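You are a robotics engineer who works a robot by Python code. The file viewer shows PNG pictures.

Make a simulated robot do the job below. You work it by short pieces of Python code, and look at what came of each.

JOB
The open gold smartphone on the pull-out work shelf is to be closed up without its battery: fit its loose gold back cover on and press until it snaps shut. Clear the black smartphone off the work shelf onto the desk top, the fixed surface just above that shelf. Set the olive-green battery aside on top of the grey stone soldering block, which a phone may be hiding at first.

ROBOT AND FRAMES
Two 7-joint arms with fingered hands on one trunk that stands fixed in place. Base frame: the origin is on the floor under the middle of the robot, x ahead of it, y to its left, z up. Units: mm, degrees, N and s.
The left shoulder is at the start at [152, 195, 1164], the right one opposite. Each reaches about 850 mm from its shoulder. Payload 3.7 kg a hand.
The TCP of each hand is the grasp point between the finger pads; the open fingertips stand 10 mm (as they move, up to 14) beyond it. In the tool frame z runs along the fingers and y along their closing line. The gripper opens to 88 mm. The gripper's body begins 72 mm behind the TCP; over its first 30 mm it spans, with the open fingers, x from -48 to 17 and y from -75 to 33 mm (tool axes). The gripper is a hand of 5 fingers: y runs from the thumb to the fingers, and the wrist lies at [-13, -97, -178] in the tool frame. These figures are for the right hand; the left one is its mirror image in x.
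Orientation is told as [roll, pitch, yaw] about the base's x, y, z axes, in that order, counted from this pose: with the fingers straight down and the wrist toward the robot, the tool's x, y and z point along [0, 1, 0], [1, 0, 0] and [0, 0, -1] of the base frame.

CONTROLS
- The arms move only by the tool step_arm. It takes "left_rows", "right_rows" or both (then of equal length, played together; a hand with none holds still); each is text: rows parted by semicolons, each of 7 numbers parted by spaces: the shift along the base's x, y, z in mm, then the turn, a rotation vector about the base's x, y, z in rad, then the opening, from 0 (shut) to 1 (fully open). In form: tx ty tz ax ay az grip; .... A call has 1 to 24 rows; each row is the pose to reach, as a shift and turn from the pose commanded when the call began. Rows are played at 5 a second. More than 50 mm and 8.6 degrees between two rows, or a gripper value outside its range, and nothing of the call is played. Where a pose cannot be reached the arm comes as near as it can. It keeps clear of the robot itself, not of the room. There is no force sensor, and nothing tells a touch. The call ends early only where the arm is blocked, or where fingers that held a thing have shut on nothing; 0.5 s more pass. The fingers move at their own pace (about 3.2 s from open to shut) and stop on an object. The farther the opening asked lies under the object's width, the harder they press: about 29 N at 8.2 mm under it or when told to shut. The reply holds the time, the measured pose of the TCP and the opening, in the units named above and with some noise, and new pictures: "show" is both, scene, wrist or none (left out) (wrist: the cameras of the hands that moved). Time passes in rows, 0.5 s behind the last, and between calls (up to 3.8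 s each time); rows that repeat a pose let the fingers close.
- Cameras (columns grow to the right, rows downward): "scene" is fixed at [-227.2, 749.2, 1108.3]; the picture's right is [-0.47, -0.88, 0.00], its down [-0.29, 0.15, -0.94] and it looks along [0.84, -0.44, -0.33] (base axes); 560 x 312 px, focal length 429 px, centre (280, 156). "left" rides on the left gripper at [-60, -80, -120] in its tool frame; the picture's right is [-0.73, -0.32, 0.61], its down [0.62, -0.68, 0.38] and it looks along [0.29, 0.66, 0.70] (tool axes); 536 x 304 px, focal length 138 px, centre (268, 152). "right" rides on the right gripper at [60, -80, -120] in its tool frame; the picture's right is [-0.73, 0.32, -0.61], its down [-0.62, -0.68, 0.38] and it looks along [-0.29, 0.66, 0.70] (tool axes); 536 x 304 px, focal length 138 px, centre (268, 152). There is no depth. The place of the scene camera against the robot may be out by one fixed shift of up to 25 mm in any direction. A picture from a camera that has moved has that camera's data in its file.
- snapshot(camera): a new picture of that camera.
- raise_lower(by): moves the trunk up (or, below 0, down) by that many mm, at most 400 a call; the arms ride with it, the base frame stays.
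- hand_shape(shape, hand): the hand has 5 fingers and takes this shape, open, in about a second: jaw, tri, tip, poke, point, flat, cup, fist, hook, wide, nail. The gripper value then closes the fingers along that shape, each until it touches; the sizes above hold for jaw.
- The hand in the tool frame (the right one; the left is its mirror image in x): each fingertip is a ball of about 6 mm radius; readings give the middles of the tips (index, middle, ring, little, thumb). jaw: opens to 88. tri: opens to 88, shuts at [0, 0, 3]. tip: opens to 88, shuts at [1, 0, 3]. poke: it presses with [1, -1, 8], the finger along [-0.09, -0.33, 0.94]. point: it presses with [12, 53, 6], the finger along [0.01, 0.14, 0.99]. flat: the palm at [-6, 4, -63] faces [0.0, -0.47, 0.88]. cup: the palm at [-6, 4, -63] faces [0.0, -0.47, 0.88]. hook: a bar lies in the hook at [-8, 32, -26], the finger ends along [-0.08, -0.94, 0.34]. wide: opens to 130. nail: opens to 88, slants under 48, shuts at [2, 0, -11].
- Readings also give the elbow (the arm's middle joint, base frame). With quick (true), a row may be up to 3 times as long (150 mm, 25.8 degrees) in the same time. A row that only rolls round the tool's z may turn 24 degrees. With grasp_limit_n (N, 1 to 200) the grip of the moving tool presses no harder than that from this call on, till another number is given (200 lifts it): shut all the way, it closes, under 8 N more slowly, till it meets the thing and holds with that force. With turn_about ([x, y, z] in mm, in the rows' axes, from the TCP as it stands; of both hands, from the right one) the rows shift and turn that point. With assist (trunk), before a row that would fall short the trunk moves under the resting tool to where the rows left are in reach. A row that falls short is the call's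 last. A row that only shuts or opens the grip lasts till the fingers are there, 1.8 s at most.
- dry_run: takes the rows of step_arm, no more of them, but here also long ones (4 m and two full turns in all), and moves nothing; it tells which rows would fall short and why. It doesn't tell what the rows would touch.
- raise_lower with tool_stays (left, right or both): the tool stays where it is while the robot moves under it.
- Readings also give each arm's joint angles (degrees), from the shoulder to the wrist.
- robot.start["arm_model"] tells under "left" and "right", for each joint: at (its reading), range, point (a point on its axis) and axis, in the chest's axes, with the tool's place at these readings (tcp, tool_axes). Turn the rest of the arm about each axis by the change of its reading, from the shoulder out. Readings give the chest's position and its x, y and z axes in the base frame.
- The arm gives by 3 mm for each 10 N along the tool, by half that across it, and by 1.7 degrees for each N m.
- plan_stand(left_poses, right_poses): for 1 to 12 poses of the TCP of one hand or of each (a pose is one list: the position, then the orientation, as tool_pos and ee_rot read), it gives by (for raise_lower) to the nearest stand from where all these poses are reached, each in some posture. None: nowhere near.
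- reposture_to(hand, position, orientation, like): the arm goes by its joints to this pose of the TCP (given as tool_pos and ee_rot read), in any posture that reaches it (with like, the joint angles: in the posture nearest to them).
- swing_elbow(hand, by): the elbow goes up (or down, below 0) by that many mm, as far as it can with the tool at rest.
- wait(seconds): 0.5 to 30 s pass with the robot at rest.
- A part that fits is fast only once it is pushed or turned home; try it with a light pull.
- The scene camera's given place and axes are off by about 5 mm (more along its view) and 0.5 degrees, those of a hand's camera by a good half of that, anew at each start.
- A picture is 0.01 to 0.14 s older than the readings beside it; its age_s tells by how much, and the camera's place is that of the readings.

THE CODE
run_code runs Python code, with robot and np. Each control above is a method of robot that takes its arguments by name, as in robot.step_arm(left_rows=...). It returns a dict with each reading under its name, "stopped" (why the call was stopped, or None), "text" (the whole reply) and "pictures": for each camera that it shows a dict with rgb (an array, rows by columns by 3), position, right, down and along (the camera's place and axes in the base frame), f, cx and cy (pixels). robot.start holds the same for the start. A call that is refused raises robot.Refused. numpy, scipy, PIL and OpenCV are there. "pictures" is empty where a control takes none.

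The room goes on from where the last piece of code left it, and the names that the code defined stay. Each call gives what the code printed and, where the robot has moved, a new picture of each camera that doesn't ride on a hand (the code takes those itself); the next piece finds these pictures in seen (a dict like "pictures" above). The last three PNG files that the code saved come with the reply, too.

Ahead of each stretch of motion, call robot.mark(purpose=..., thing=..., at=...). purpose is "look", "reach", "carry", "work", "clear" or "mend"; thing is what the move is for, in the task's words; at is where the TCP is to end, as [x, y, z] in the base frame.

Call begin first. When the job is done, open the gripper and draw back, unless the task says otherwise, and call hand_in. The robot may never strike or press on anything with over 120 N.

Request:
begin()

```text
The code runs in /workdir/runs/start0.
time_s: 0.0
left_tool_pos: [320.0, 466.0, 971.1]
left_ee_rot: [0.0, 0.1, 0.0]
left_width: 87.5
left_shape: jaw
left_fingertips: [[-4.9, 49.0, 2.1], [8.2, 49.6, 3.7], [23.4, 49.7, 0.3], [36.6, 48.2, -16.2], [-0.2, -50.0, 1.4]]
left_joint angles: [-38.8, 37.5, 79.0, 136.8, 82.5, -76.6, -5.3]
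left_elbow: [-56.8, 422.8, 1032.5]
right_tool_pos: [497.1, 30.9, 1007.4]
right_ee_rot: [0.0, 0.0, 0.0]
right_width: 87.9
right_shape: jaw
right_fingertips: [[5.1, 49.8, 2.0], [-8.8, 50.5, 2.6], [-23.4, 50.2, 0.3], [-35.8, 47.9, -16.1], [0.3, -50.0, 1.4]]
right_joint angles: [110.2, 20.3, -85.7, 129.7, -123.0, 104.2, -76.2]
right_elbow: [473.8, -280.5, 1169.0]
trunk travel left (down, up): [-185.0, 230.0]
chest position: [133.3, 1.1, 1169.8]
chest axes: [[0.9395, 0.0004, -0.3426], [-0.0004, 1.0, 0.0], [0.3426, 0.0001, 0.9395]]
at 0 s; pictures: scene
```

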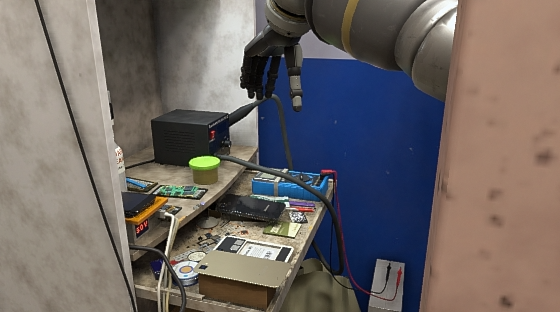

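```python
from PIL import Image
import cv2, json
print(robot.start.keys())
print(robot.start['arm_model'])
def save(p,name,s=3,crop=None):
    im=Image.fromarray(p['rgb'])
    if crop: im=im.crop(crop)
    im=im.resize((int(im.width*s),int(im.height*s)),Image.LANCZOS); im.save(name)
P={}
for c in ['scene','left','right']:
    r=robot.snapshot(camera=c); P[c]=r['pictures'][c]
    print({k:v for k,v in P[c].items() if k!='rgb'})
    save(P[c],c+'.png')
```

```text
dict_keys(['stopped', 'text', 'time_s', 'left_tool_pos', 'left_ee_rot', 'left_width', 'left_shape', 'left_fingertips', 'left_joint angles', 'left_elbow', 'right_tool_pos', 'right_ee_rot', 'right_width', 'right_shape', 'right_fingertips', 'right_joint angles', 'right_elbow', 'trunk travel left (down, up)', 'chest position', 'chest axes', 'pictures', 'arm_model'])
{'left': {'at': [-38.85, 37.49, 79.03, 136.76, 82.51, -76.65, -5.3], 'range': [[-66.0, 170.0], [-23.0, 147.0], [-147.0, 147.0], [2.0, 144.0], [-164.0, 164.0], [-115.0, 115.0], [-172.0, 172.0]], 'point': [[20.0, 125.0, 0.0], [20.0, 195.0, 0.0], [-29.7, 255.8, -61.7], [-129.9, 420.9, -195.3], [-57.9, 459.3, -132.9], [92.7, 478.2, 10.7], [138.9, 478.2, -19.2]], 'axis': [[0.0, -1.0, 0.0], [0.7788, 0.0, -0.6272], [0.4977, -0.6086, 0.618], [0.692, -0.151, -0.706], [-0.7208, -0.0902, -0.6872], [0.0505, -0.9957, 0.0778], [-0.8391, -0.0001, 0.544]], 'slides': [False, False, False, False, False, False, False], 'tcp': [244.7, 465.6, -123.1], 'tool_axes': [[-0.0002, 1.0, -0.0002], [0.9394, 0.0003, 0.3427], [0.3427, -0.0001, -0.9394]]}, 'right': {'at': [110.16, 20.32, -85.72, 129.67, -122.98, 104.19, -76.23], 'range': [[-66.0, 170.0], [-23.0, 147.0], [-147.0, 147.0], [2.0, 144.0], [-164.0, 164.0], [-115.0, 115.0], [-172.0, 172.0]], 'point': [[20.0, -125.0, 0.0], [20.0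, -195.0, 0.0], [107.9, -229.7, 32.3], [322.0, -282.5, 113.2], [315.4, -180.1, 118.4], [246.2, 16.6, 105.7], [292.3, 16.6, 75.8]], 'axis': [[0.0, -1.0, 0.0], [0.3446, 0.0, -0.9388], [0.8804, -0.3472, 0.3232], [-0.3679, -0.07, 0.9272], [-0.3316, 0.9415, -0.0605], [-0.5285, -0.2385, -0.8148], [0.839, 0.0001, -0.5442]], 'slides': [False, False, False, False, False, False, False], 'tcp': [398.1, 29.2, -28.2], 'tool_axes': [[-0.0003, 1.0, -0.0003], [0.9395, 0.0004, 0.3425], [0.3425, -0.0001, -0.9395]]}}
{'position': array([-227.2,  749.2, 1108.3]), 'right': array([-0.4662, -0.8847,  0.    ]), 'down': array([-0.2905,  0.1531, -0.9446]), 'along': array([ 0.8356, -0.4403, -0.3284]), 'f': 428.6, 'cx': 280.0, 'cy': 156.0, 'age_s': 0.095}
{'position': array([ 241. ,  406.1, 1090.3]), 'right': array([-0.3222, -0.7263, -0.6073]), 'down': array([-0.6816,  0.6231, -0.3836]), 'along': array([ 0.657 ,  0.2904, -0.6958]), 'f': 138.1, 'cx': 268.0, 'cy': 152.0, 'age_s': 0.02}
{'position': array([ 417.1,   89. , 1127.7]), 'right': array([ 0.3231, -0.7257,  0.6074]), 'down': array([-0.6803, -0.6243, -0.384 ]), 'along': array([ 0.6579, -0.2892, -0.6953]), 'f': 138.1, 'cx': 268.0, 'cy': 152.0, 'age_s': 0.014}
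at 0 s; pictures: scene.png, left.png, right.png
```

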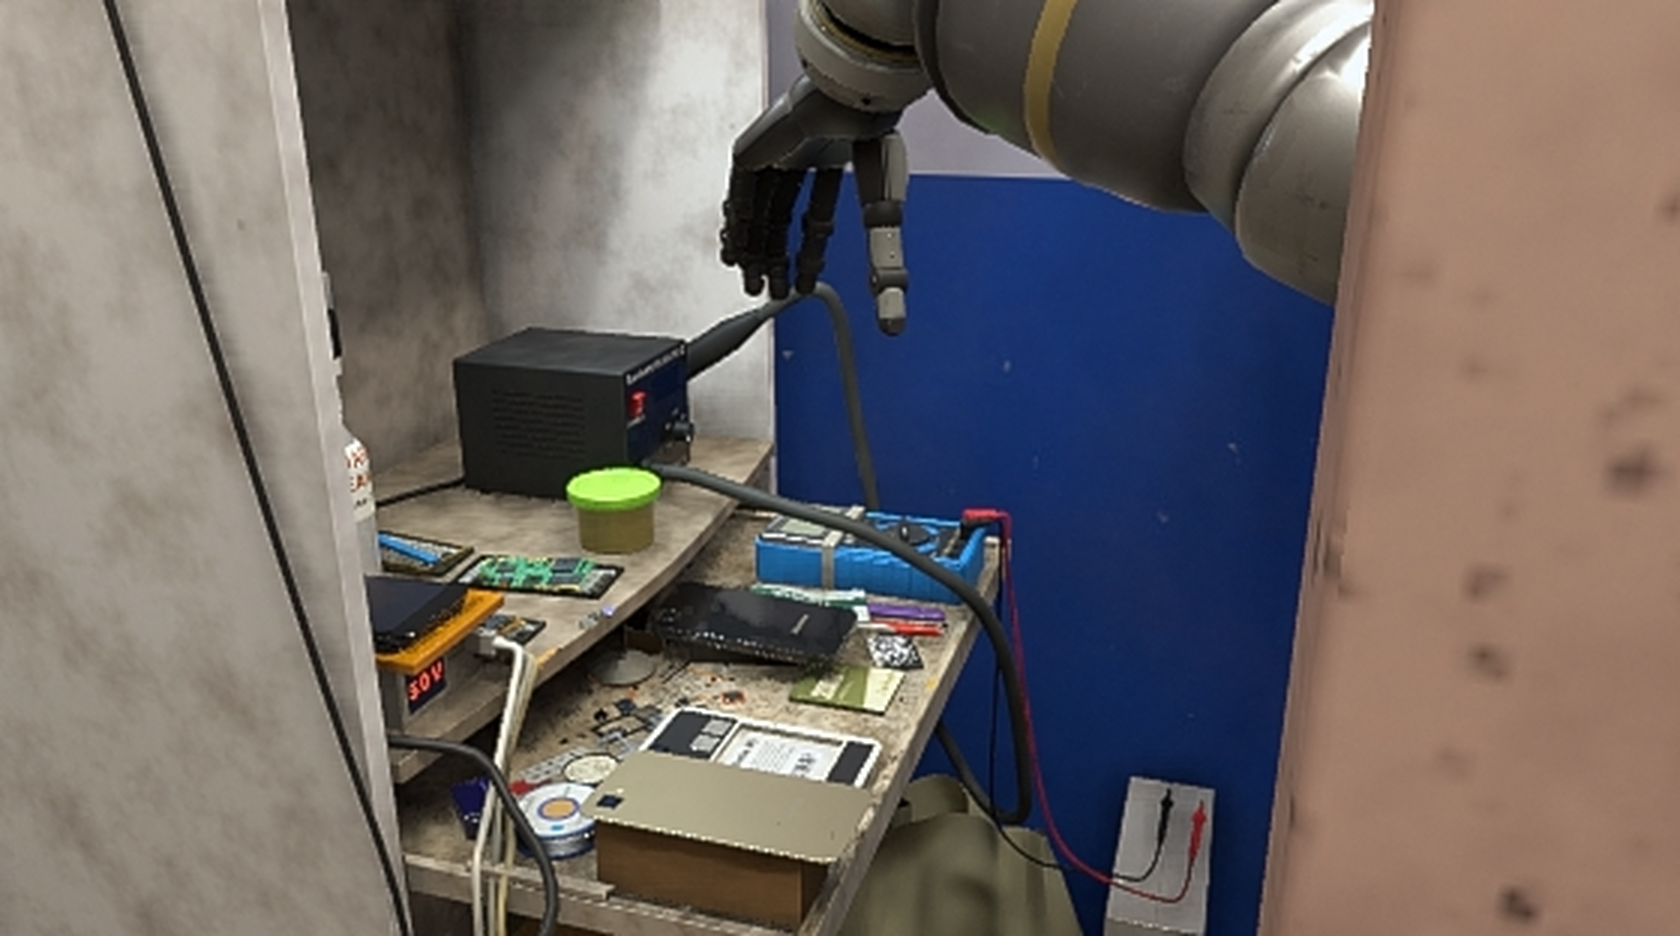

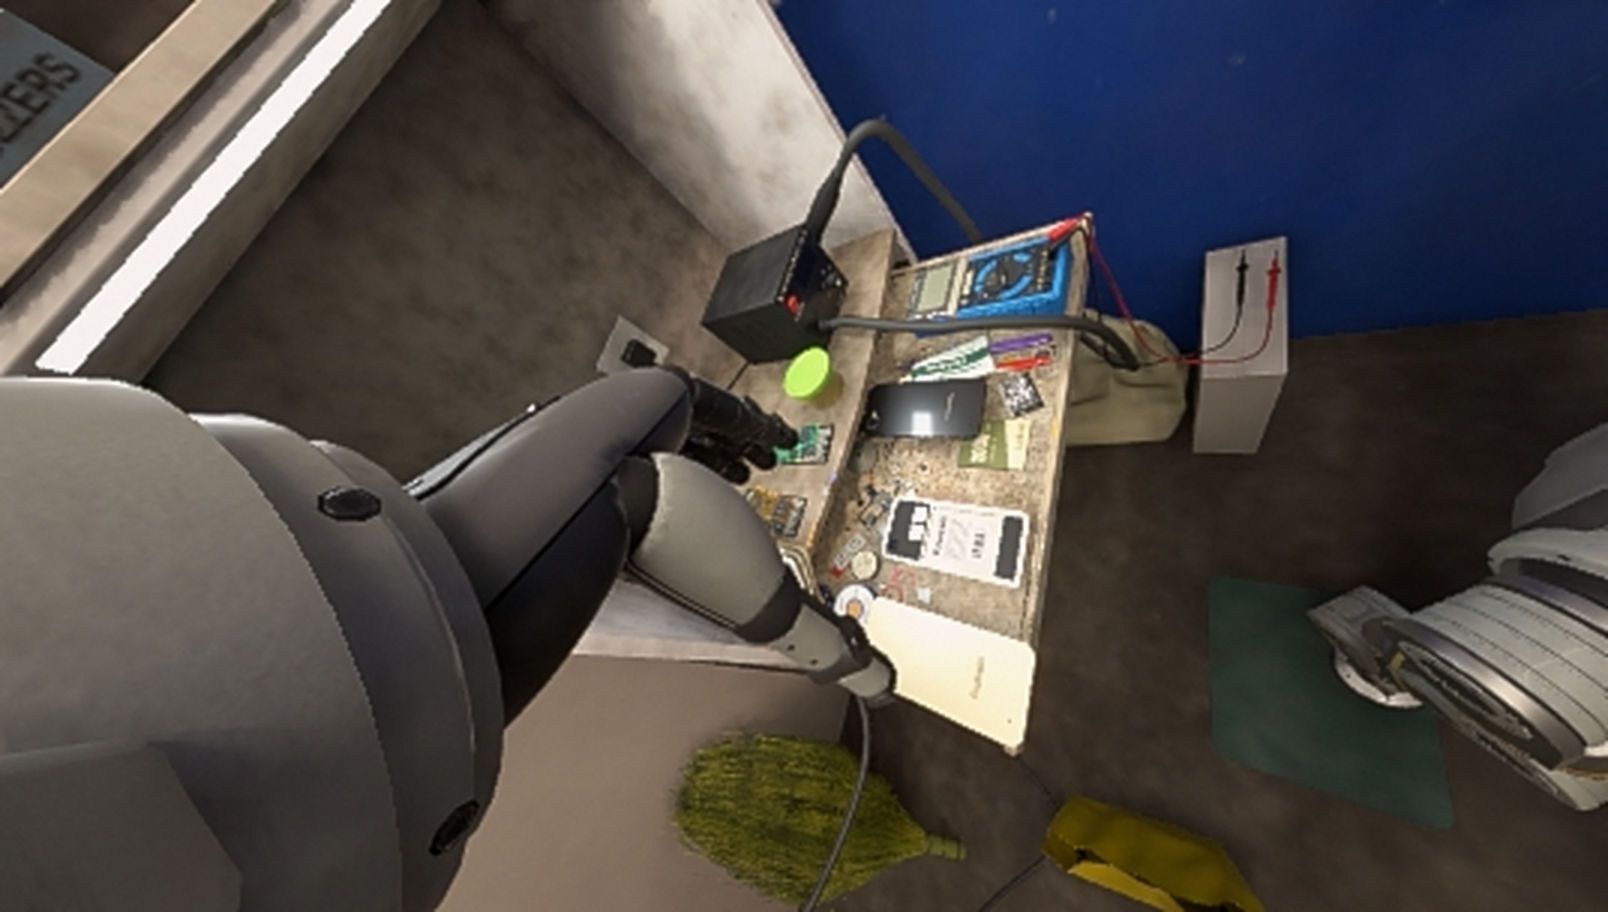

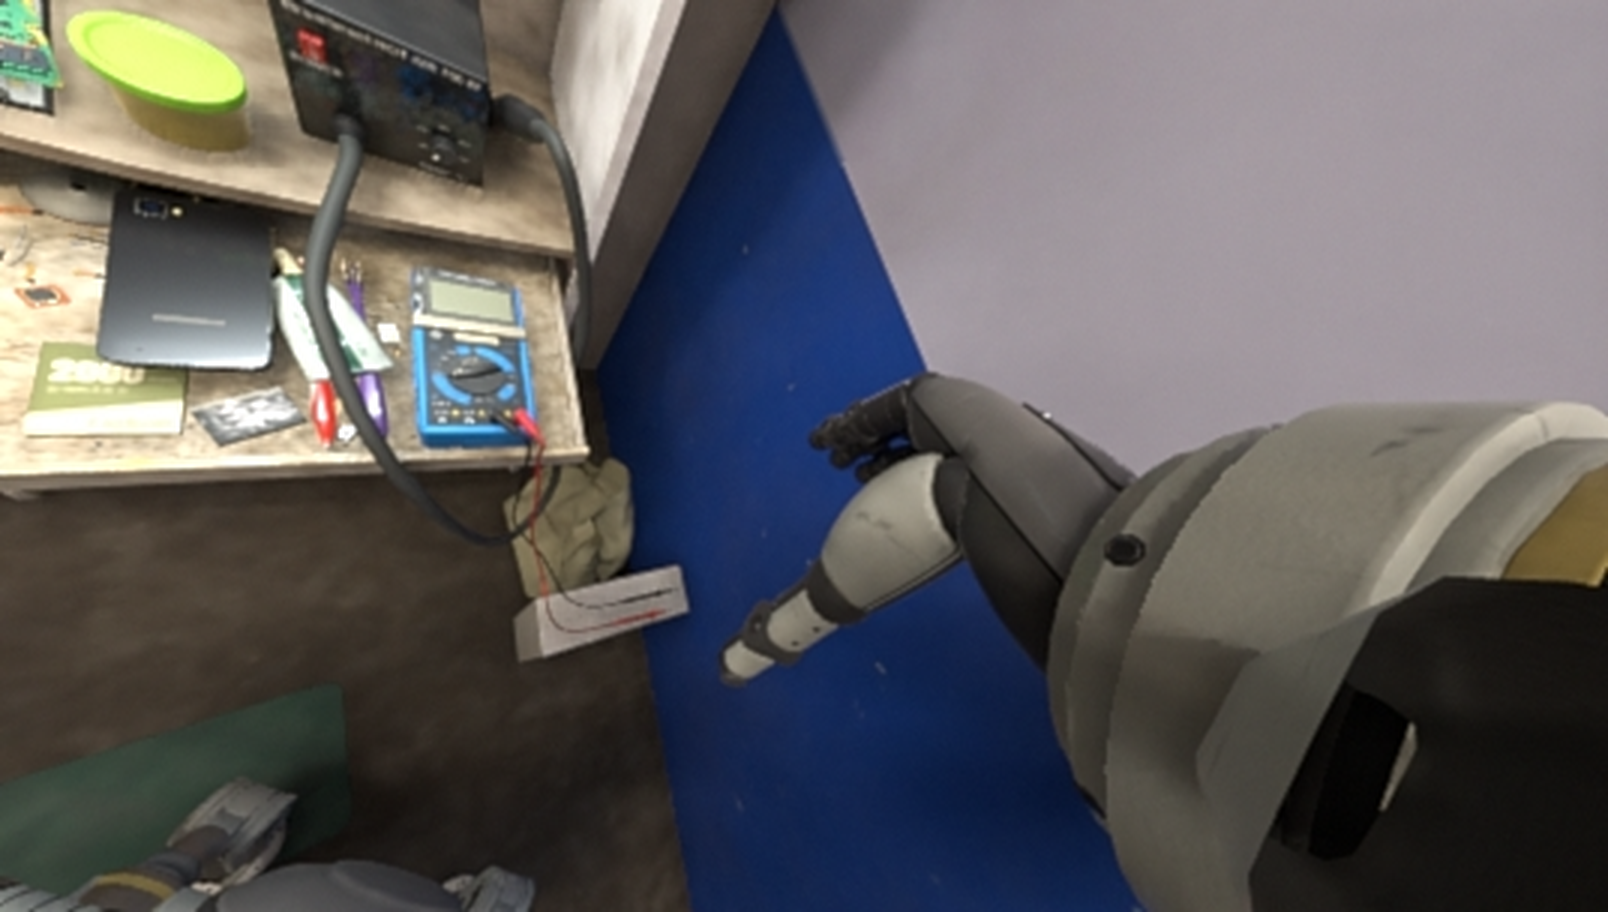

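```python
def snap(c,n=6):
    ims=[];
    for i in range(n):
        p=robot.snapshot(camera=c)['pictures'][c]; ims.append(p['rgb'].astype(np.float32))
    p=dict(p); p['rgb']=np.clip(np.mean(ims,0)+.5,0,255).astype(np.uint8); return p
from PIL import ImageDraw
def view(p,name,crop=None,s=6,grid=10,pts=None,gamma=1.0):
    a=p['rgb']
    if gamma!=1: a=(255*(a/255.)**gamma).astype(np.uint8)
    im=Image.fromarray(a)
    if crop is None: crop=(0,0,im.width,im.height)
    im=im.crop(crop); im=im.resize((int(im.width*s),int(im.height*s)),Image.BICUBIC)
    d=ImageDraw.Draw(im)
    if grid:
        for u in range((crop[0]+grid-1)//grid*grid,crop[2],grid):
            x=(u-crop[0])*s; d.line([(x,0),(x,8)],fill=(255,0,0)); d.text((x+2,8),str(u),fill=(255,0,0))
        for v in range((crop[1]+grid-1)//grid*grid,crop[3],grid):
            y=(v-crop[1])*s; d.line([(0,y),(8,y)],fill=(255,0,0)); d.text((10,y-4),str(v),fill=(255,0,0))
        for u in range((crop[0]+grid-1)//grid*grid,crop[2],grid):
          for v in range((crop[1]+grid-1)//grid*grid,crop[3],grid):
            x=(u-crop[0])*s;y=(v-crop[1])*s; d.ellipse([x-1,y-1,x+1,y+1],fill=(255,0,255))
    if pts is not None:
        for u,v in pts:
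            x=(u-crop[0])*s;y=(v-crop[1])*s; d.ellipse([x-3,y-3,x+3,y+3],outline=(0,255,0))
    im.save(name)
def ray(p,u,v):
    d=p['along']+p['right']*(u-p['cx'])/p['f']+p['down']*(v-p['cy'])/p['f']; return d/np.linalg.norm(d)
def onz(p,u,v,z):
    d=ray(p,u,v); return p['position']+d*(z-p['position'][2])/d[2]
def proj(p,X):
    X=np.asarray(X,float)-p['position']; w=X@p['along']
    return np.stack([p['cx']+p['f']*(X@p['right'])/w,p['cy']+p['f']*(X@p['down'])/w],-1)
def tri(obs):
    A=np.zeros((3,3));b=np.zeros(3)
    for p,u,v in obs:
        d=ray(p,u,v);M=np.eye(3)-np.outer(d,d);A+=M;b+=M@p['position']
    X=np.linalg.solve(A,b)
    return X.round(1),[ (proj(p,X)-[u,v]).round(1) for p,u,v in obs]
np.set_printoptions(precision=3,suppress=True)
S0=snap('scene');L0=snap('left');R0=snap('right')
print(robot.snapshot(camera='scene')['text'])
view(S0,'a.png',(120,140,340,312),7)
view(L0,'b.png',(230,90,380,260),7)
view(R0,'c.png',(0,0,200,170),7)
```

```text
taken
at 0 s; pictures: a.png, b.png, c.png
```

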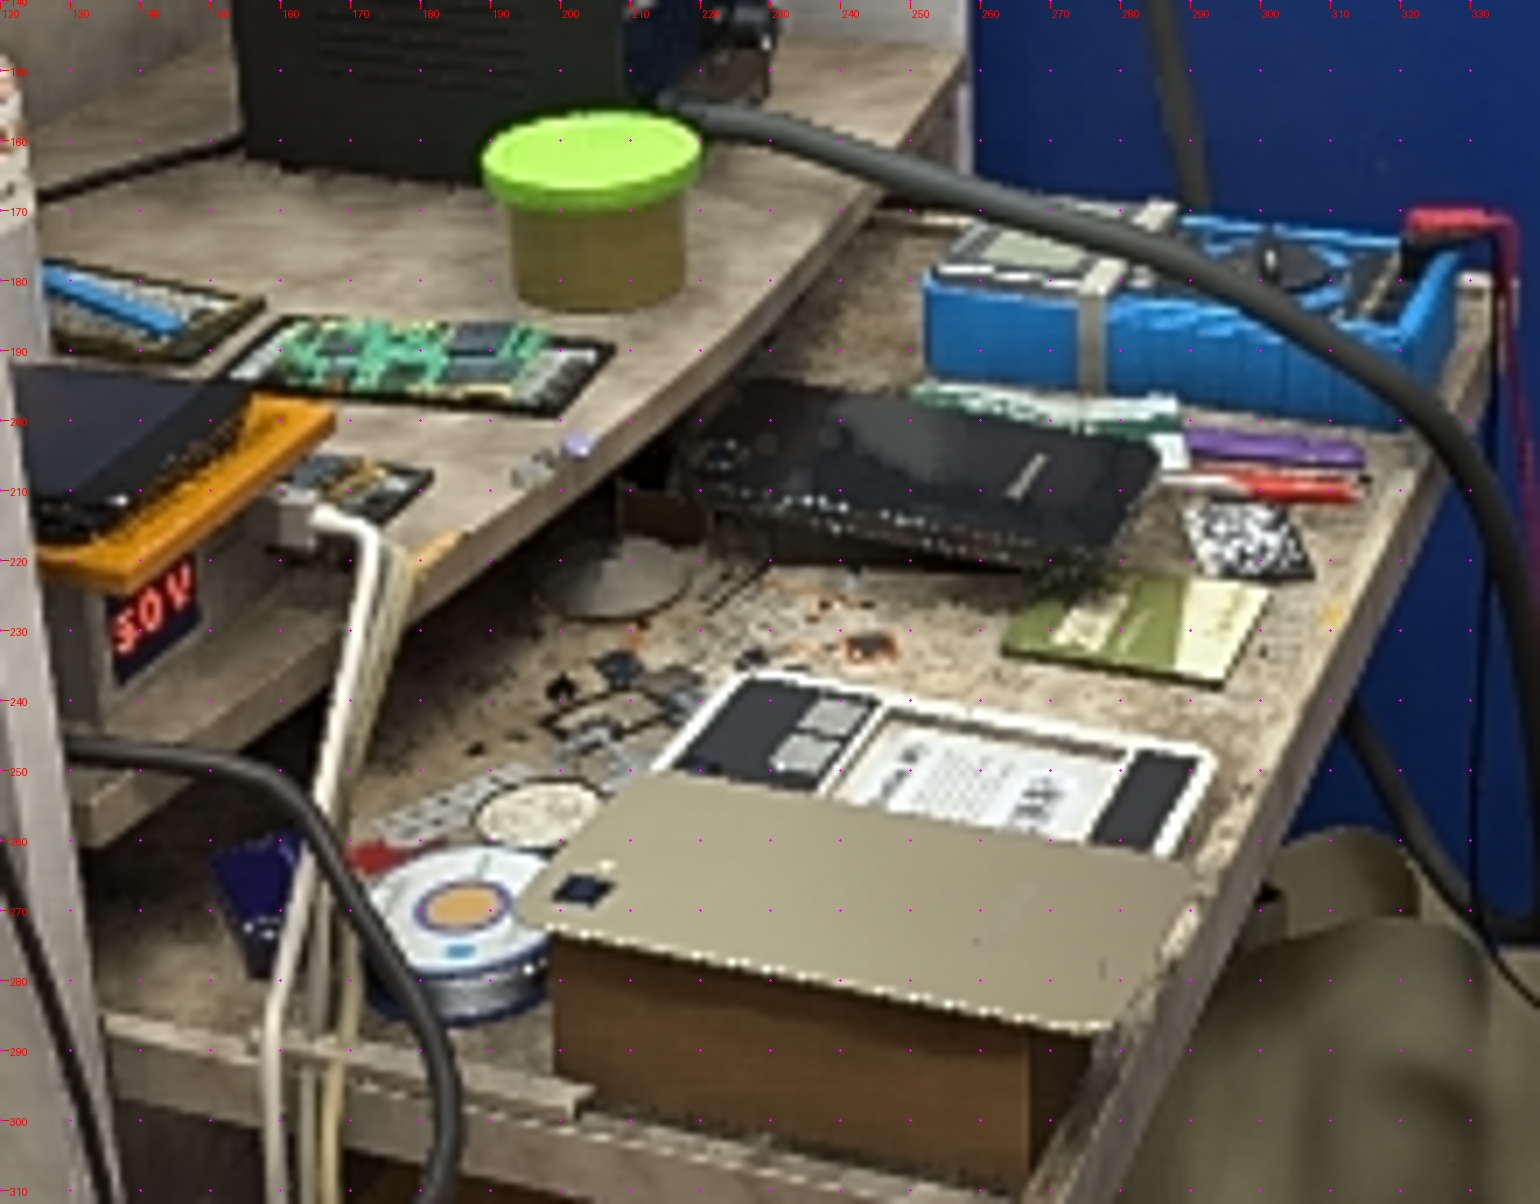

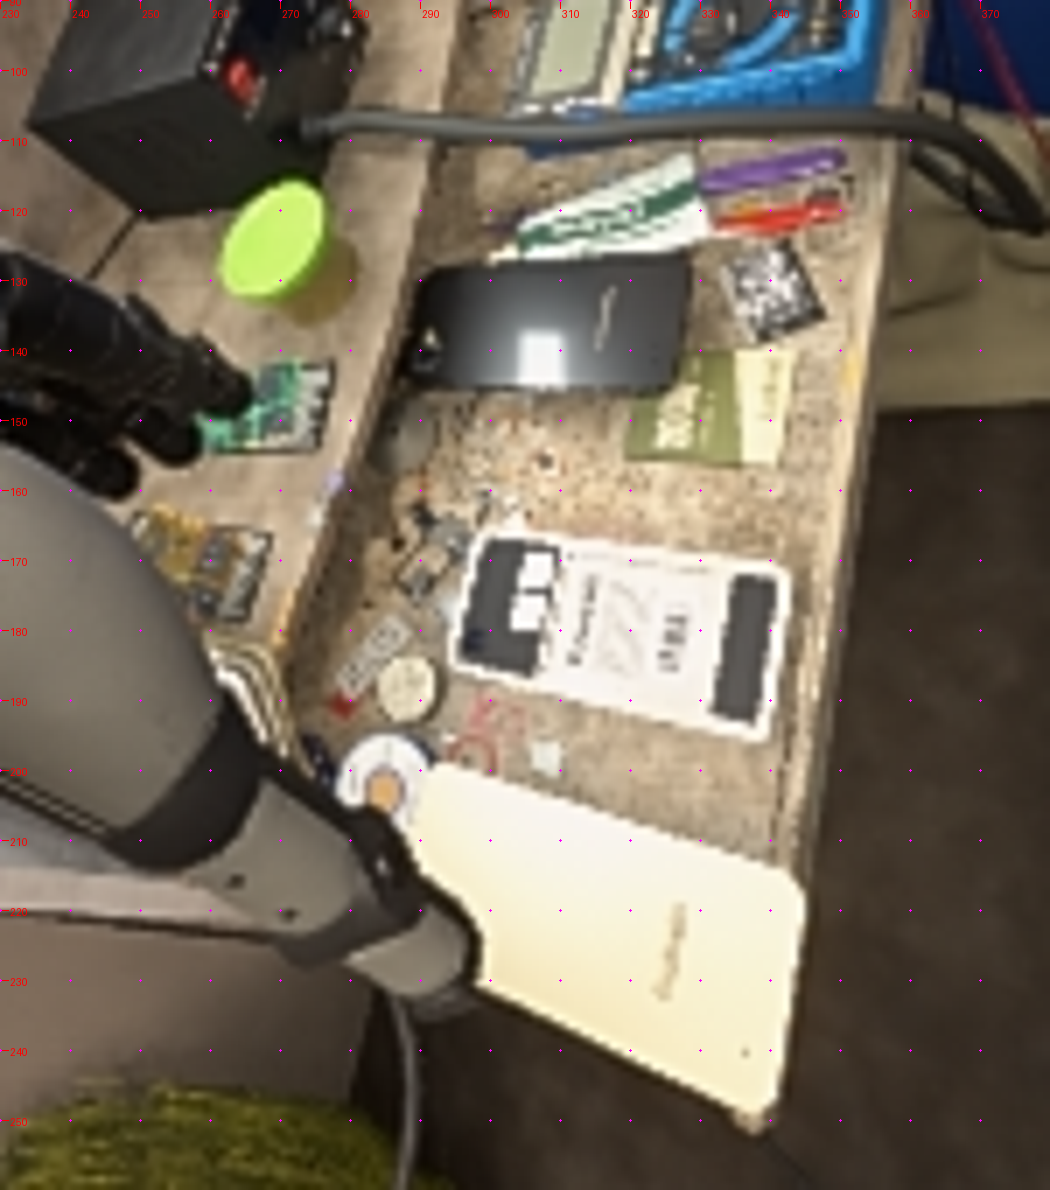

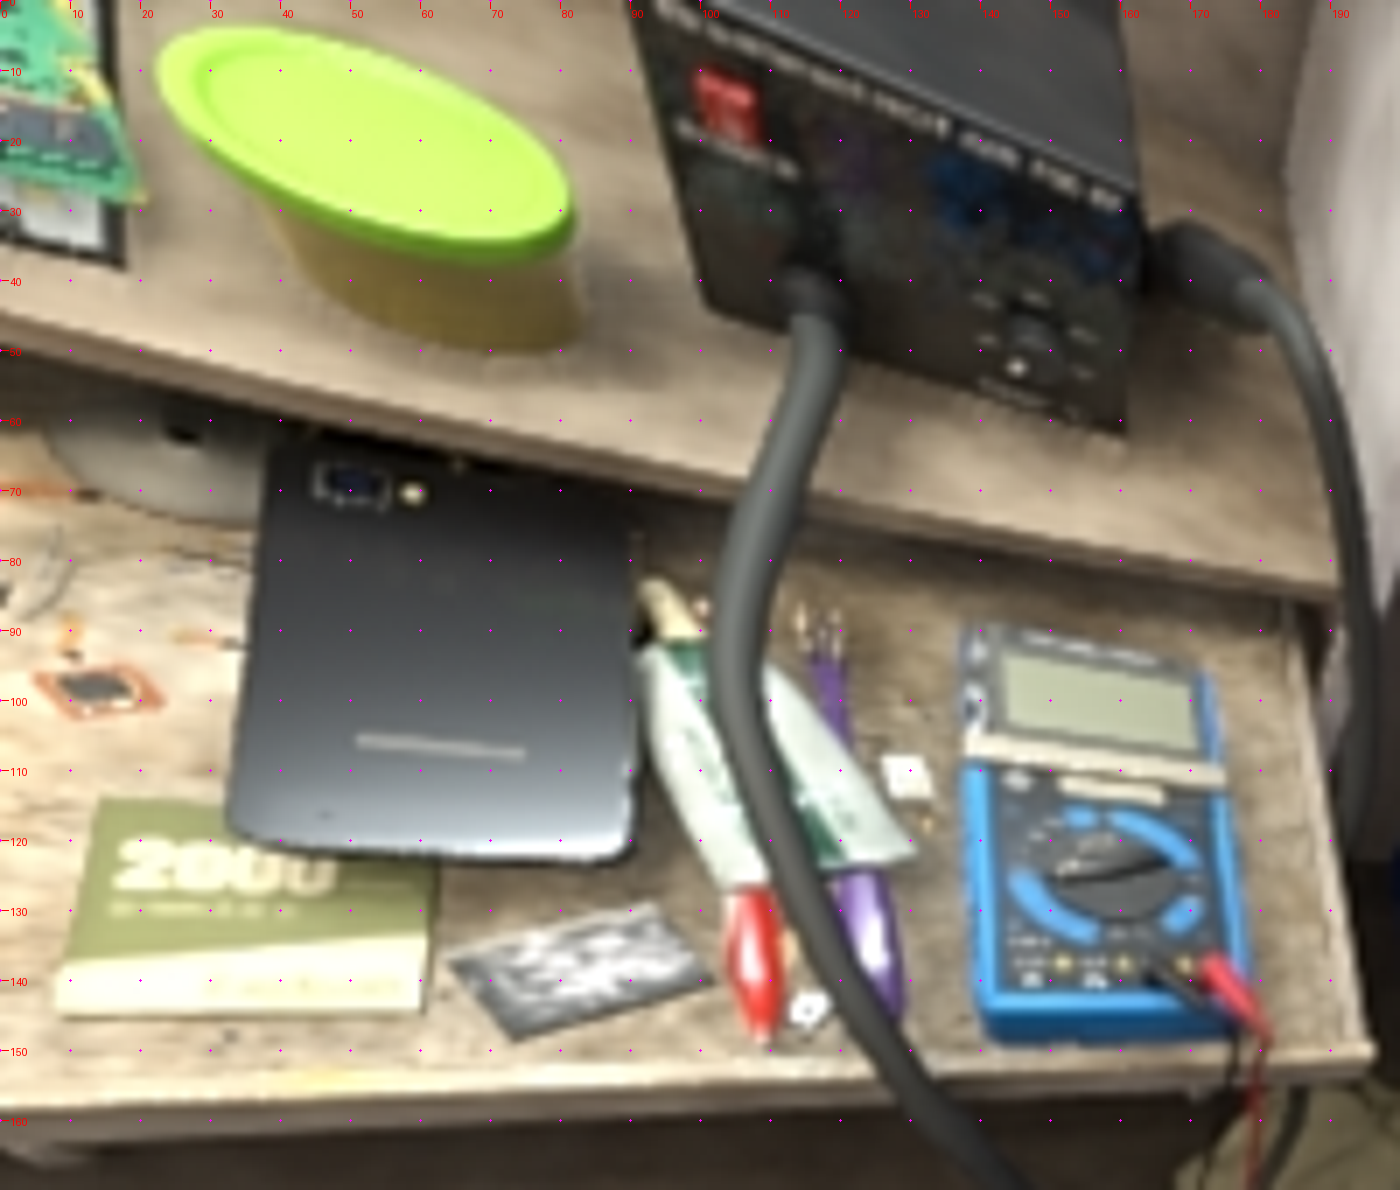

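```python
F={'batNL':[(294.6,236.9),(341.4,156.1),(8,144.6)],'batNR':[(301.7,224),(343.9,139.9),(60.1,144.3)],'batFL':[(263.1,232.1),(319.3,155.3),(14.4,114.3)],
'chip':[(244.3,232.1),(307.9,155.9),(13.9,98.3)],'lid':[(204.6,161.7),(268.9,124),(53,19.7)],'sw':[(212,134.5),(264.3,101.4),(103.9,15)],
'flash':[None,(291.7,138.6),(58.9,70.3)],'logo':[(266.7,208),(316.3,135.4),(63,106.6)],
'pcbNR':[(207.7,189),(277.6,141.5),(18,38)],'redtip':[(314,210),(350.5,119.7),(108.8,148.5)],
'phNR':[(293.5,246.8),(343.5,170.3),None],'phFR':[(226,235.3),(298,165.3),None],
'covNR':[(292,263),(345.5,215),None],'covNL':[(278,287),(340.5,249.5),None],'covFR':[(211,249.5),(291.5,198),None],'covdot':[(277.5,278.3),(336.4,240.3),None],
'blueblob':[(202.5,203.3),(277.9,158.6),None],'spool':[(186,269.5),(284.7,203),None],'shelfNR':[(333,179.5),(363,71),(196.5,150)]}
for k,v in F.items():
    o=[(p,*uv) for p,uv in zip([S0,L0,R0],v) if uv]
    print(k,*tri(o), '| LR', tri([(L0,*v[1]),(R0,*v[2])]) if v[2] else '')
```

```text
batNL [435.3 370.5 668.1] [array([-1.6,  1. ]), array([ 0.4, -1.7]), array([-3.6,  1. ])] | LR (array([437.9, 374.5, 658.3]), [array([-0.6, -0.2]), array([-0.4,  0.9])])
batNR [473.7 331.9 668.8] [array([-1.8,  1.2]), array([ 0.5, -1.9]), array([-2.9,  1. ])] | LR (array([477.5, 335.9, 657.4]), [array([-0.6, -0.2]), array([-0.3,  0.9])])
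batFL [481.5 418.  668. ] [array([-1.2,  1.3]), array([ 0.4, -1.6]), array([-3.7,  0.1])] | LR (array([485.2, 423.3, 656.5]), [array([-0.4, -0.1]), array([-0.2,  0.6])])
chip [506.2 449.5 664.8] [array([-1.2,  0.9]), array([ 0.6, -1.2]), array([-2.9, -0.3])] | LR (array([509.9, 454.7, 655.3]), [array([-0.1, -0. ]), array([-0.1,  0.1])])
lid [636.1 482.6 782.8] [array([-0.1,  1.5]), array([ 0.2, -0.9]), array([-2. , -1.8])] | LR (array([639.9, 486.1, 776.9]), [array([0.1, 0.1]), array([-0.1, -0.3])])
sw [696.5 443.  824. ] [array([-0.5,  1.5]), array([ 0.4, -1.1]), array([-1.6, -2. ])] | LR (array([702. , 446.9, 817.8]), [array([0.2, 0.1]), array([-0. , -0.6])])
flash [597.4 462.9 685.6] [array([-0.4, -0.2]), array([-0.1,  0.8])] | LR (array([597.4, 462.9, 685.6]), [array([-0.4, -0.2]), array([-0.1,  0.8])])
logo [533.4 384.1 692.9] [array([-1.2,  1.1]), array([ 0.4, -1.5]), array([-2.4,  0.1])] | LR (array([537.7, 388.3, 683.3]), [array([-0.3, -0.1]), array([-0.1,  0.4])])
pcbNR [582.8 497.1 740.6] [array([-0.6,  1.6]), array([ 0.5, -1.3]), array([-3.6, -2.2])] | LR (array([588.1, 503.3, 730.9]), [array([0.2, 0.1]), array([-0.1, -0.4])])
redtip [514.1 275.6 671.2] [array([-1.6,  1.1]), array([ 0.8, -1.7]), array([-1.7,  0.5])] | LR (array([518.4, 278.2, 660.9]), [array([-0.3, -0.1]), array([-0.1,  0.3])])
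phNR [389.2 396.4 679.8] [array([-0.4, -0.1]), array([0.3, 0. ])] | LR 
phFR [485.5 495.7 682.9] [array([-0.7, -0.3]), array([0.4, 0.1])] | LR 
covNR [290.7 456.1 719.6] [array([-0.9, -0.2]), array([0.7, 0.1])] | LR 
covNL [242.5 505.7 721.7] [array([-0.4, -0.1]), array([0.3, 0.1])] | LR 
covFR [391.5 556.2 718.2] [array([-0.1, -0. ]), array([0.1, 0. ])] | LR 
covdot [257.6 500.6 726.2] [array([-1.6, -0.4]), array([1.3, 0.3])] | LR 
blueblob [514.8 528.5 746.1] [array([0.3, 0.3]), array([-0.2, -0. ])] | LR 
spool [404.  598.6 684.4] [array([-0.2, -0.1]), array([0.1, 0. ])] | LR 
shelfNR [640.9 132.5 672.3] [array([-0.,  1.]), array([-0.7, -1.3]), array([-0.7,  0.6])] | LR (array([644.7, 131.5, 664.8]), [array([-1. , -0.2]), array([-0.2,  0.9])])
at 0 s; pictures: none, as the robot has not moved
```

```python
from scipy.spatial.transform import Rotation as Rot
B0=np.array([[0,1,0],[1,0,0],[0,0,-1.]]).T
def Rtool(rpy): return Rot.from_euler('xyz',rpy,degrees=True).as_matrix()@B0
def tips(r,h): return np.array(r[h+'_tool_pos'])+np.array(r[h+'_fingertips'])@Rtool(r[h+'_ee_rot']).T
st=robot.start
print(proj(S0,tips(st,'right')),proj(L0,tips(st,'left')),proj(R0,tips(st,'right')), proj(S0,tips(st,'left')))
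view(S0,'a.png',(225,40,325,130),10,pts=list(proj(S0,tips(st,'right')))+list(proj(S0,tips(st,'left'))),gamma=.6)
view(L0,'b.png',(210,120,320,250),8,pts=proj(L0,tips(st,'left')),gamma=.6)
view(R0,'c.png',(220,120,330,250),8,pts=proj(R0,tips(st,'right')),gamma=.6)
```

```text
[[396.38   53.933]
 [400.701  53.881]
 [405.608  52.592]
 [410.974  45.271]
 [430.594  57.822]] [[262.41  147.204]
 [256.212 153.427]
 [246.89  159.235]
 [231.484 161.757]
 [291.527 225.119]] [[272.546 145.865]
 [279.636 152.13 ]
 [287.998 158.162]
 [302.704 160.736]
 [242.584 223.186]] [[265.263 101.282]
 [257.521 103.045]
 [248.471 101.828]
 [240.568  92.063]
 [293.852 114.302]]
at 0 s; pictures: a.png, b.png, c.png
```

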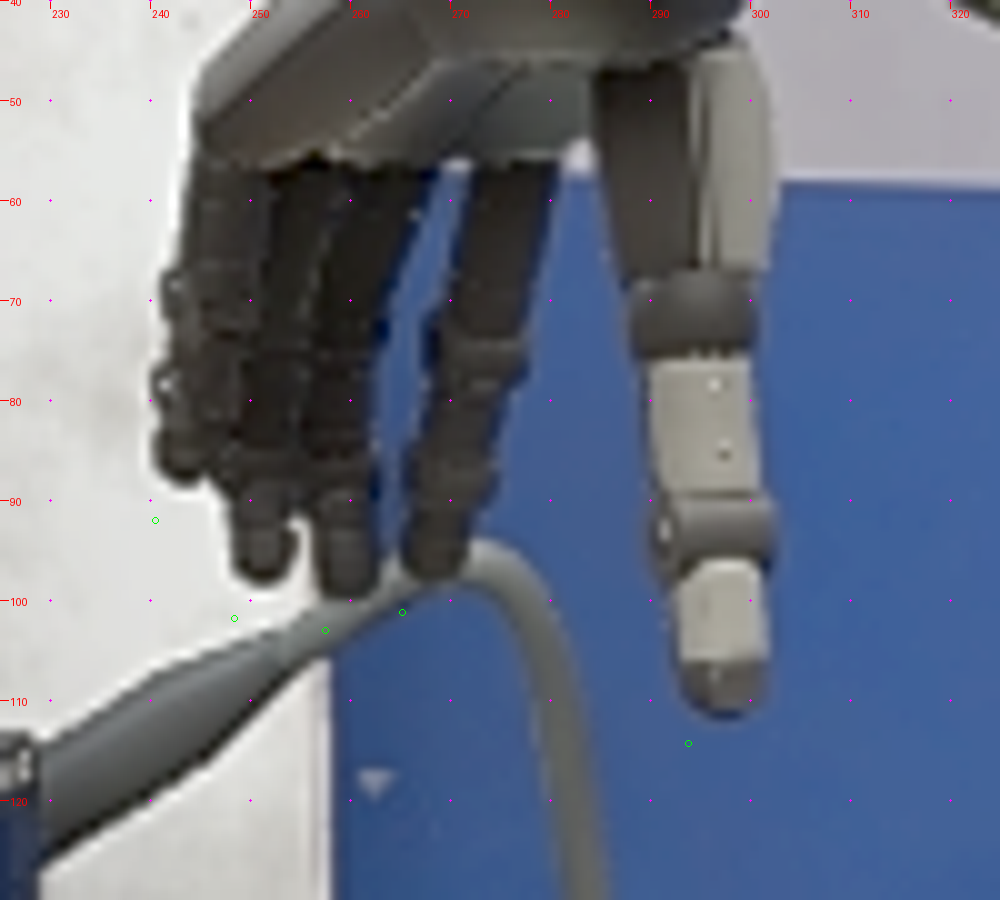

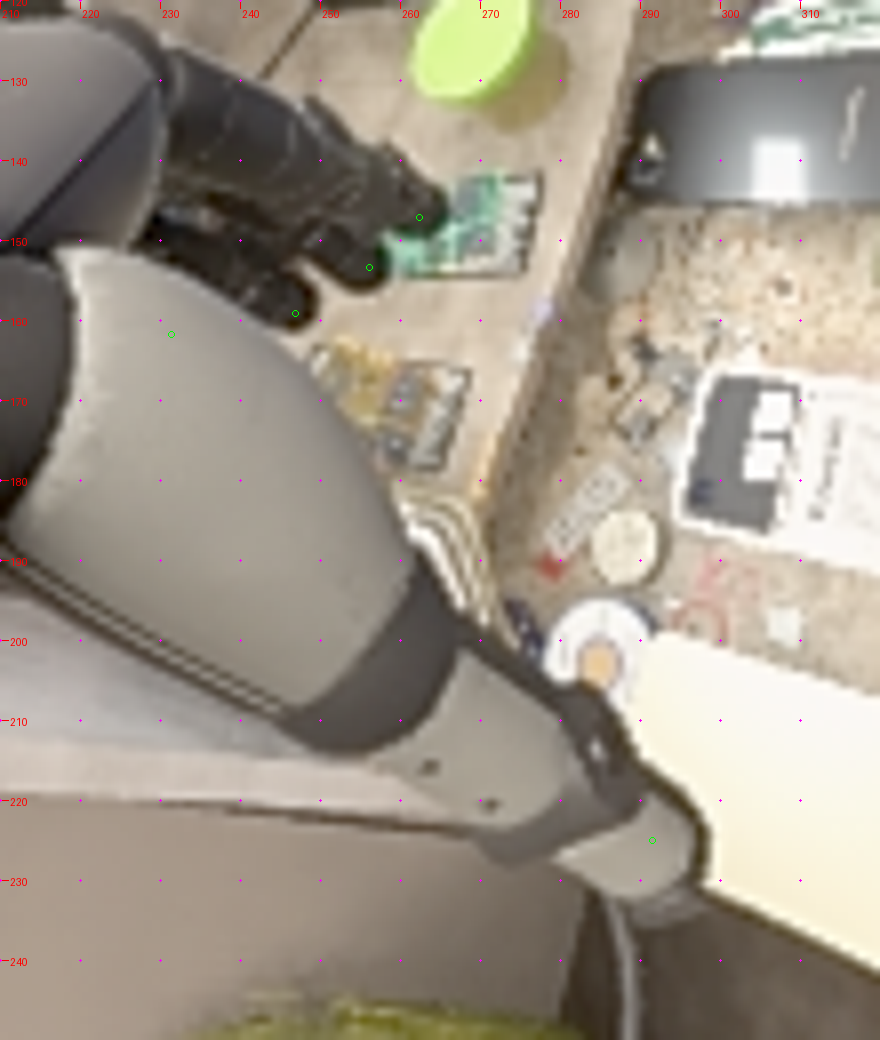

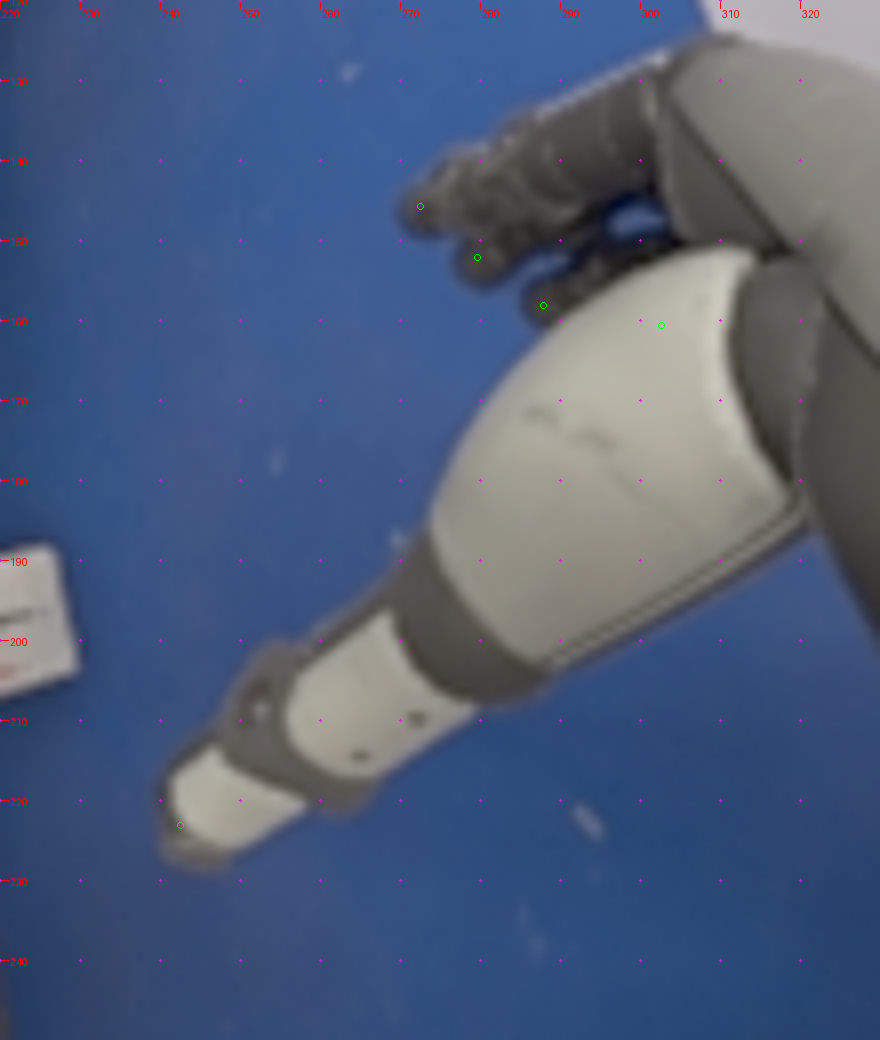

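```python
from scipy.optimize import least_squares
PIC={'S0':('scene',S0),'L0':('left',L0),'R0':('right',R0)}
CAL={c:np.zeros(6) for c in ['scene','left','right']}
def corr(c,p,cal=None):
    e=(cal or CAL)[c]; A=np.stack([p['right'],p['down'],p['along']],1)
    U,_,Vt=np.linalg.svd(A);A=U@Vt
    A2=A@Rot.from_rotvec(np.radians(e[3:])).as_matrix()
    q=dict(p);q['position']=p['position']+A@e[:3];q['right'],q['down'],q['along']=A2.T;return q
def C(n): return corr(*PIC[n])
OBS={k:{n:uv for n,uv in zip(['S0','L0','R0'],v) if uv} for k,v in F.items()}
tl=tips(st,'left');tr=tips(st,'right')
KNOWN=[('S0',tl[i],uv,.7) for i,uv in enumerate([(268.6,94.3),(259.8,96.5),(251.3,95),(243.5,85),(297.5,107.5)])]
KNOWN+=[('L0',tl[i],uv,s) for i,uv,s in [(0,(262.4,146),.6),(1,(255.2,152.8),.6),(2,(246.3,157.8),.6),(4,(292,229.5),2)]]
KNOWN+=[('R0',tr[i],uv,s) for i,uv,s in [(0,(273.3,146.3),.6),(1,(280.3,152.6),.6),(2,(288.6,157.6),.6),(4,(245.5,223.5),2)]]
def bundle(verbose=True):
    ks=[k for k in OBS if len(OBS[k])>1]
    X0=np.array([tri([(C(n),*uv) for n,uv in OBS[k].items()])[0] for k in ks])
    cams=['scene','left','right']
    sig=np.array([12,12,14,.5,.5,.5]+[2.5,2.5,3.5,.3,.3,.3]*2)
    def f(x):
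        cal={c:x[6*i:6*i+6] for i,c in enumerate(cams)}
        Q={n:corr(*PIC[n],cal) for n in PIC}
        X=x[18:].reshape(-1,3); r=[x[:18]/sig]
        for k,Xk in zip(ks,X):
            for n,uv in OBS[k].items(): r.append((proj(Q[n],Xk)-uv)/.4)
        for n,Xk,uv,s in KNOWN: r.append((proj(Q[n],Xk)-uv)/s)
        return np.concatenate(r)
    s=least_squares(f,np.concatenate([CAL[c] for c in cams]+[X0.ravel()]),loss='soft_l1')
    for i,c in enumerate(cams): CAL[c]=s.x[6*i:6*i+6]
    PT={k:x for k,x in zip(ks,s.x[18:].reshape(-1,3))}
    if verbose:
        print(CAL,s.cost)
        for k in ks: print(k,PT[k].round(1),max(np.abs(proj(C(n),PT[k])-uv).max() for n,uv in OBS[k].items()).round(1))
    return PT
PT=bundle()
```

```text
{'scene': array([-2.195,  8.432,  7.273, -0.086, -0.283,  0.269]), 'left': array([ 0.109,  0.876,  5.187, -0.073,  0.044, -0.196]), 'right': array([-0.42 , -0.365, -3.003, -0.045, -0.255, -0.139])} 20.949213531428814
batNL [434.5 376.  663. ] 0.2
batNR [473.9 337.1 663. ] 0.4
batFL [480.9 423.3 663. ] 0.2
chip [504.9 455.  660.1] 0.3
lid [635.4 488.5 778. ] 0.3
sw [696.8 448.5 818.7] 0.2
flash [592.6 464.2 690. ] 0.6
logo [533.2 389.7 687.3] 0.2
pcbNR [582.1 502.2 735.8] 0.3
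redtip [514.7 280.6 664.5] 0.6
phNR [396.1 399.1 667.1] 0.5
phFR [492.8 499.1 670.5] 0.4
covNR [295.  459.4 708.8] 0.0
covNL [245.6 509.8 712.3] 0.6
covFR [396.4 560.6 708. ] 0.1
covdot [261.1 503.7 715.8] 0.8
blueblob [522.4 532.9 735.1] 0.2
spool [408.6 603.1 674.6] 0.1
shelfNR [645.4 135.9 663.1] 1.2
at 0 s; pictures: none, as the robot has not moved
```

```python
TH=np.radians(45)
EU=np.array([np.cos(TH),np.sin(TH),0]);EW=np.array([-np.sin(TH),np.cos(TH),0]);EZ=np.array([0,0,1.])
def D(u,w,z): return u*EU+w*EW+z*EZ
def toD(X): X=np.asarray(X);return np.stack([X@EU,X@EW,X@EZ],-1)
def ortho(p,z,ur,wr,s=2,grid=50,gamma=1,lines=None):
    us=ur[1]-(np.arange(int((ur[1]-ur[0])*s))+.5)/s; ws=wr[1]-(np.arange(int((wr[1]-wr[0])*s))+.5)/s
    W,U=np.meshgrid(ws,us); X=U[...,None]*EU+W[...,None]*EW+z*EZ
    uv=proj(p,X).astype(np.float32)-.5
    uv[((X-p['position'])@p['along'])<=0]=-100
    a=cv2.remap(p['rgb'],uv[...,0],uv[...,1],cv2.INTER_CUBIC)
    if gamma!=1: a=(255*(a/255.)**gamma).astype(np.uint8)
    im=Image.fromarray(a);d=ImageDraw.Draw(im)
    if grid:
      for u in range(int(np.ceil(ur[0]/grid))*grid,int(ur[1])+1,grid):
        y=(ur[1]-u)*s; d.text((2,y-5),str(u),fill=(255,0,0))
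        for w in range(int(np.ceil(wr[0]/grid))*grid,int(wr[1])+1,grid):
            x=(wr[1]-w)*s; d.line([(x-2,y),(x+2,y)],fill=(255,0,255));d.line([(x,y-2),(x,y+2)],fill=(255,0,255)); d.text((x-8,2),str(w),fill=(255,0,0))
    for L in (lines or []):
        d.line([((wr[1]-w)*s,(ur[1]-u)*s) for u,w in L],fill=(0,255,0))
    return im
for k in PT: print(k,toD(PT[k]).round(1))
def hcat(ims):
    o=Image.new('RGB',(sum(i.width for i in ims),max(i.height for i in ims)));x=0
    for i in ims:o.paste(i,(x,0));x+=i.width
    return o
def vcat(ims):
    o=Image.new('RGB',(max(i.width for i in ims),sum(i.height for i in ims)));x=0
    for i in ims:o.paste(i,(0,x));x+=i.height
    return o
ortho(C('L0'),662,(480,900),(-400,300),2.2).save('a.png')
ortho(C('S0'),733,(650,1200),(-400,300),2.2).save('b.png')
ortho(C('L0'),733,(650,1200),(-400,300),2.2).save('c.png')
```

```text
batNL [573.1 -41.4 663. ]
batNR [573.5 -96.7 663. ]
batFL [639.4 -40.7 663. ]
chip [678.7 -35.3 660.1]
lid [ 794.7 -103.9  778. ]
sw [ 809.9 -175.6  818.7]
flash [747.3 -90.8 690. ]
logo [ 652.6 -101.5  687.3]
pcbNR [766.7 -56.5 735.8]
redtip [ 562.4 -165.5  664.5]
phNR [562.3   2.1 667.1]
phFR [701.4   4.5 670.5]
covNR [533.5 116.3 708.8]
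covNL [534.2 186.8 712.3]
covFR [676.7 116.1 708. ]
covdot [540.8 171.6 715.8]
blueblob [746.2   7.4 735.1]
spool [715.4 137.6 674.6]
shelfNR [ 552.4 -360.3  663.1]
at 0 s; pictures: a.png, b.png, c.png
```

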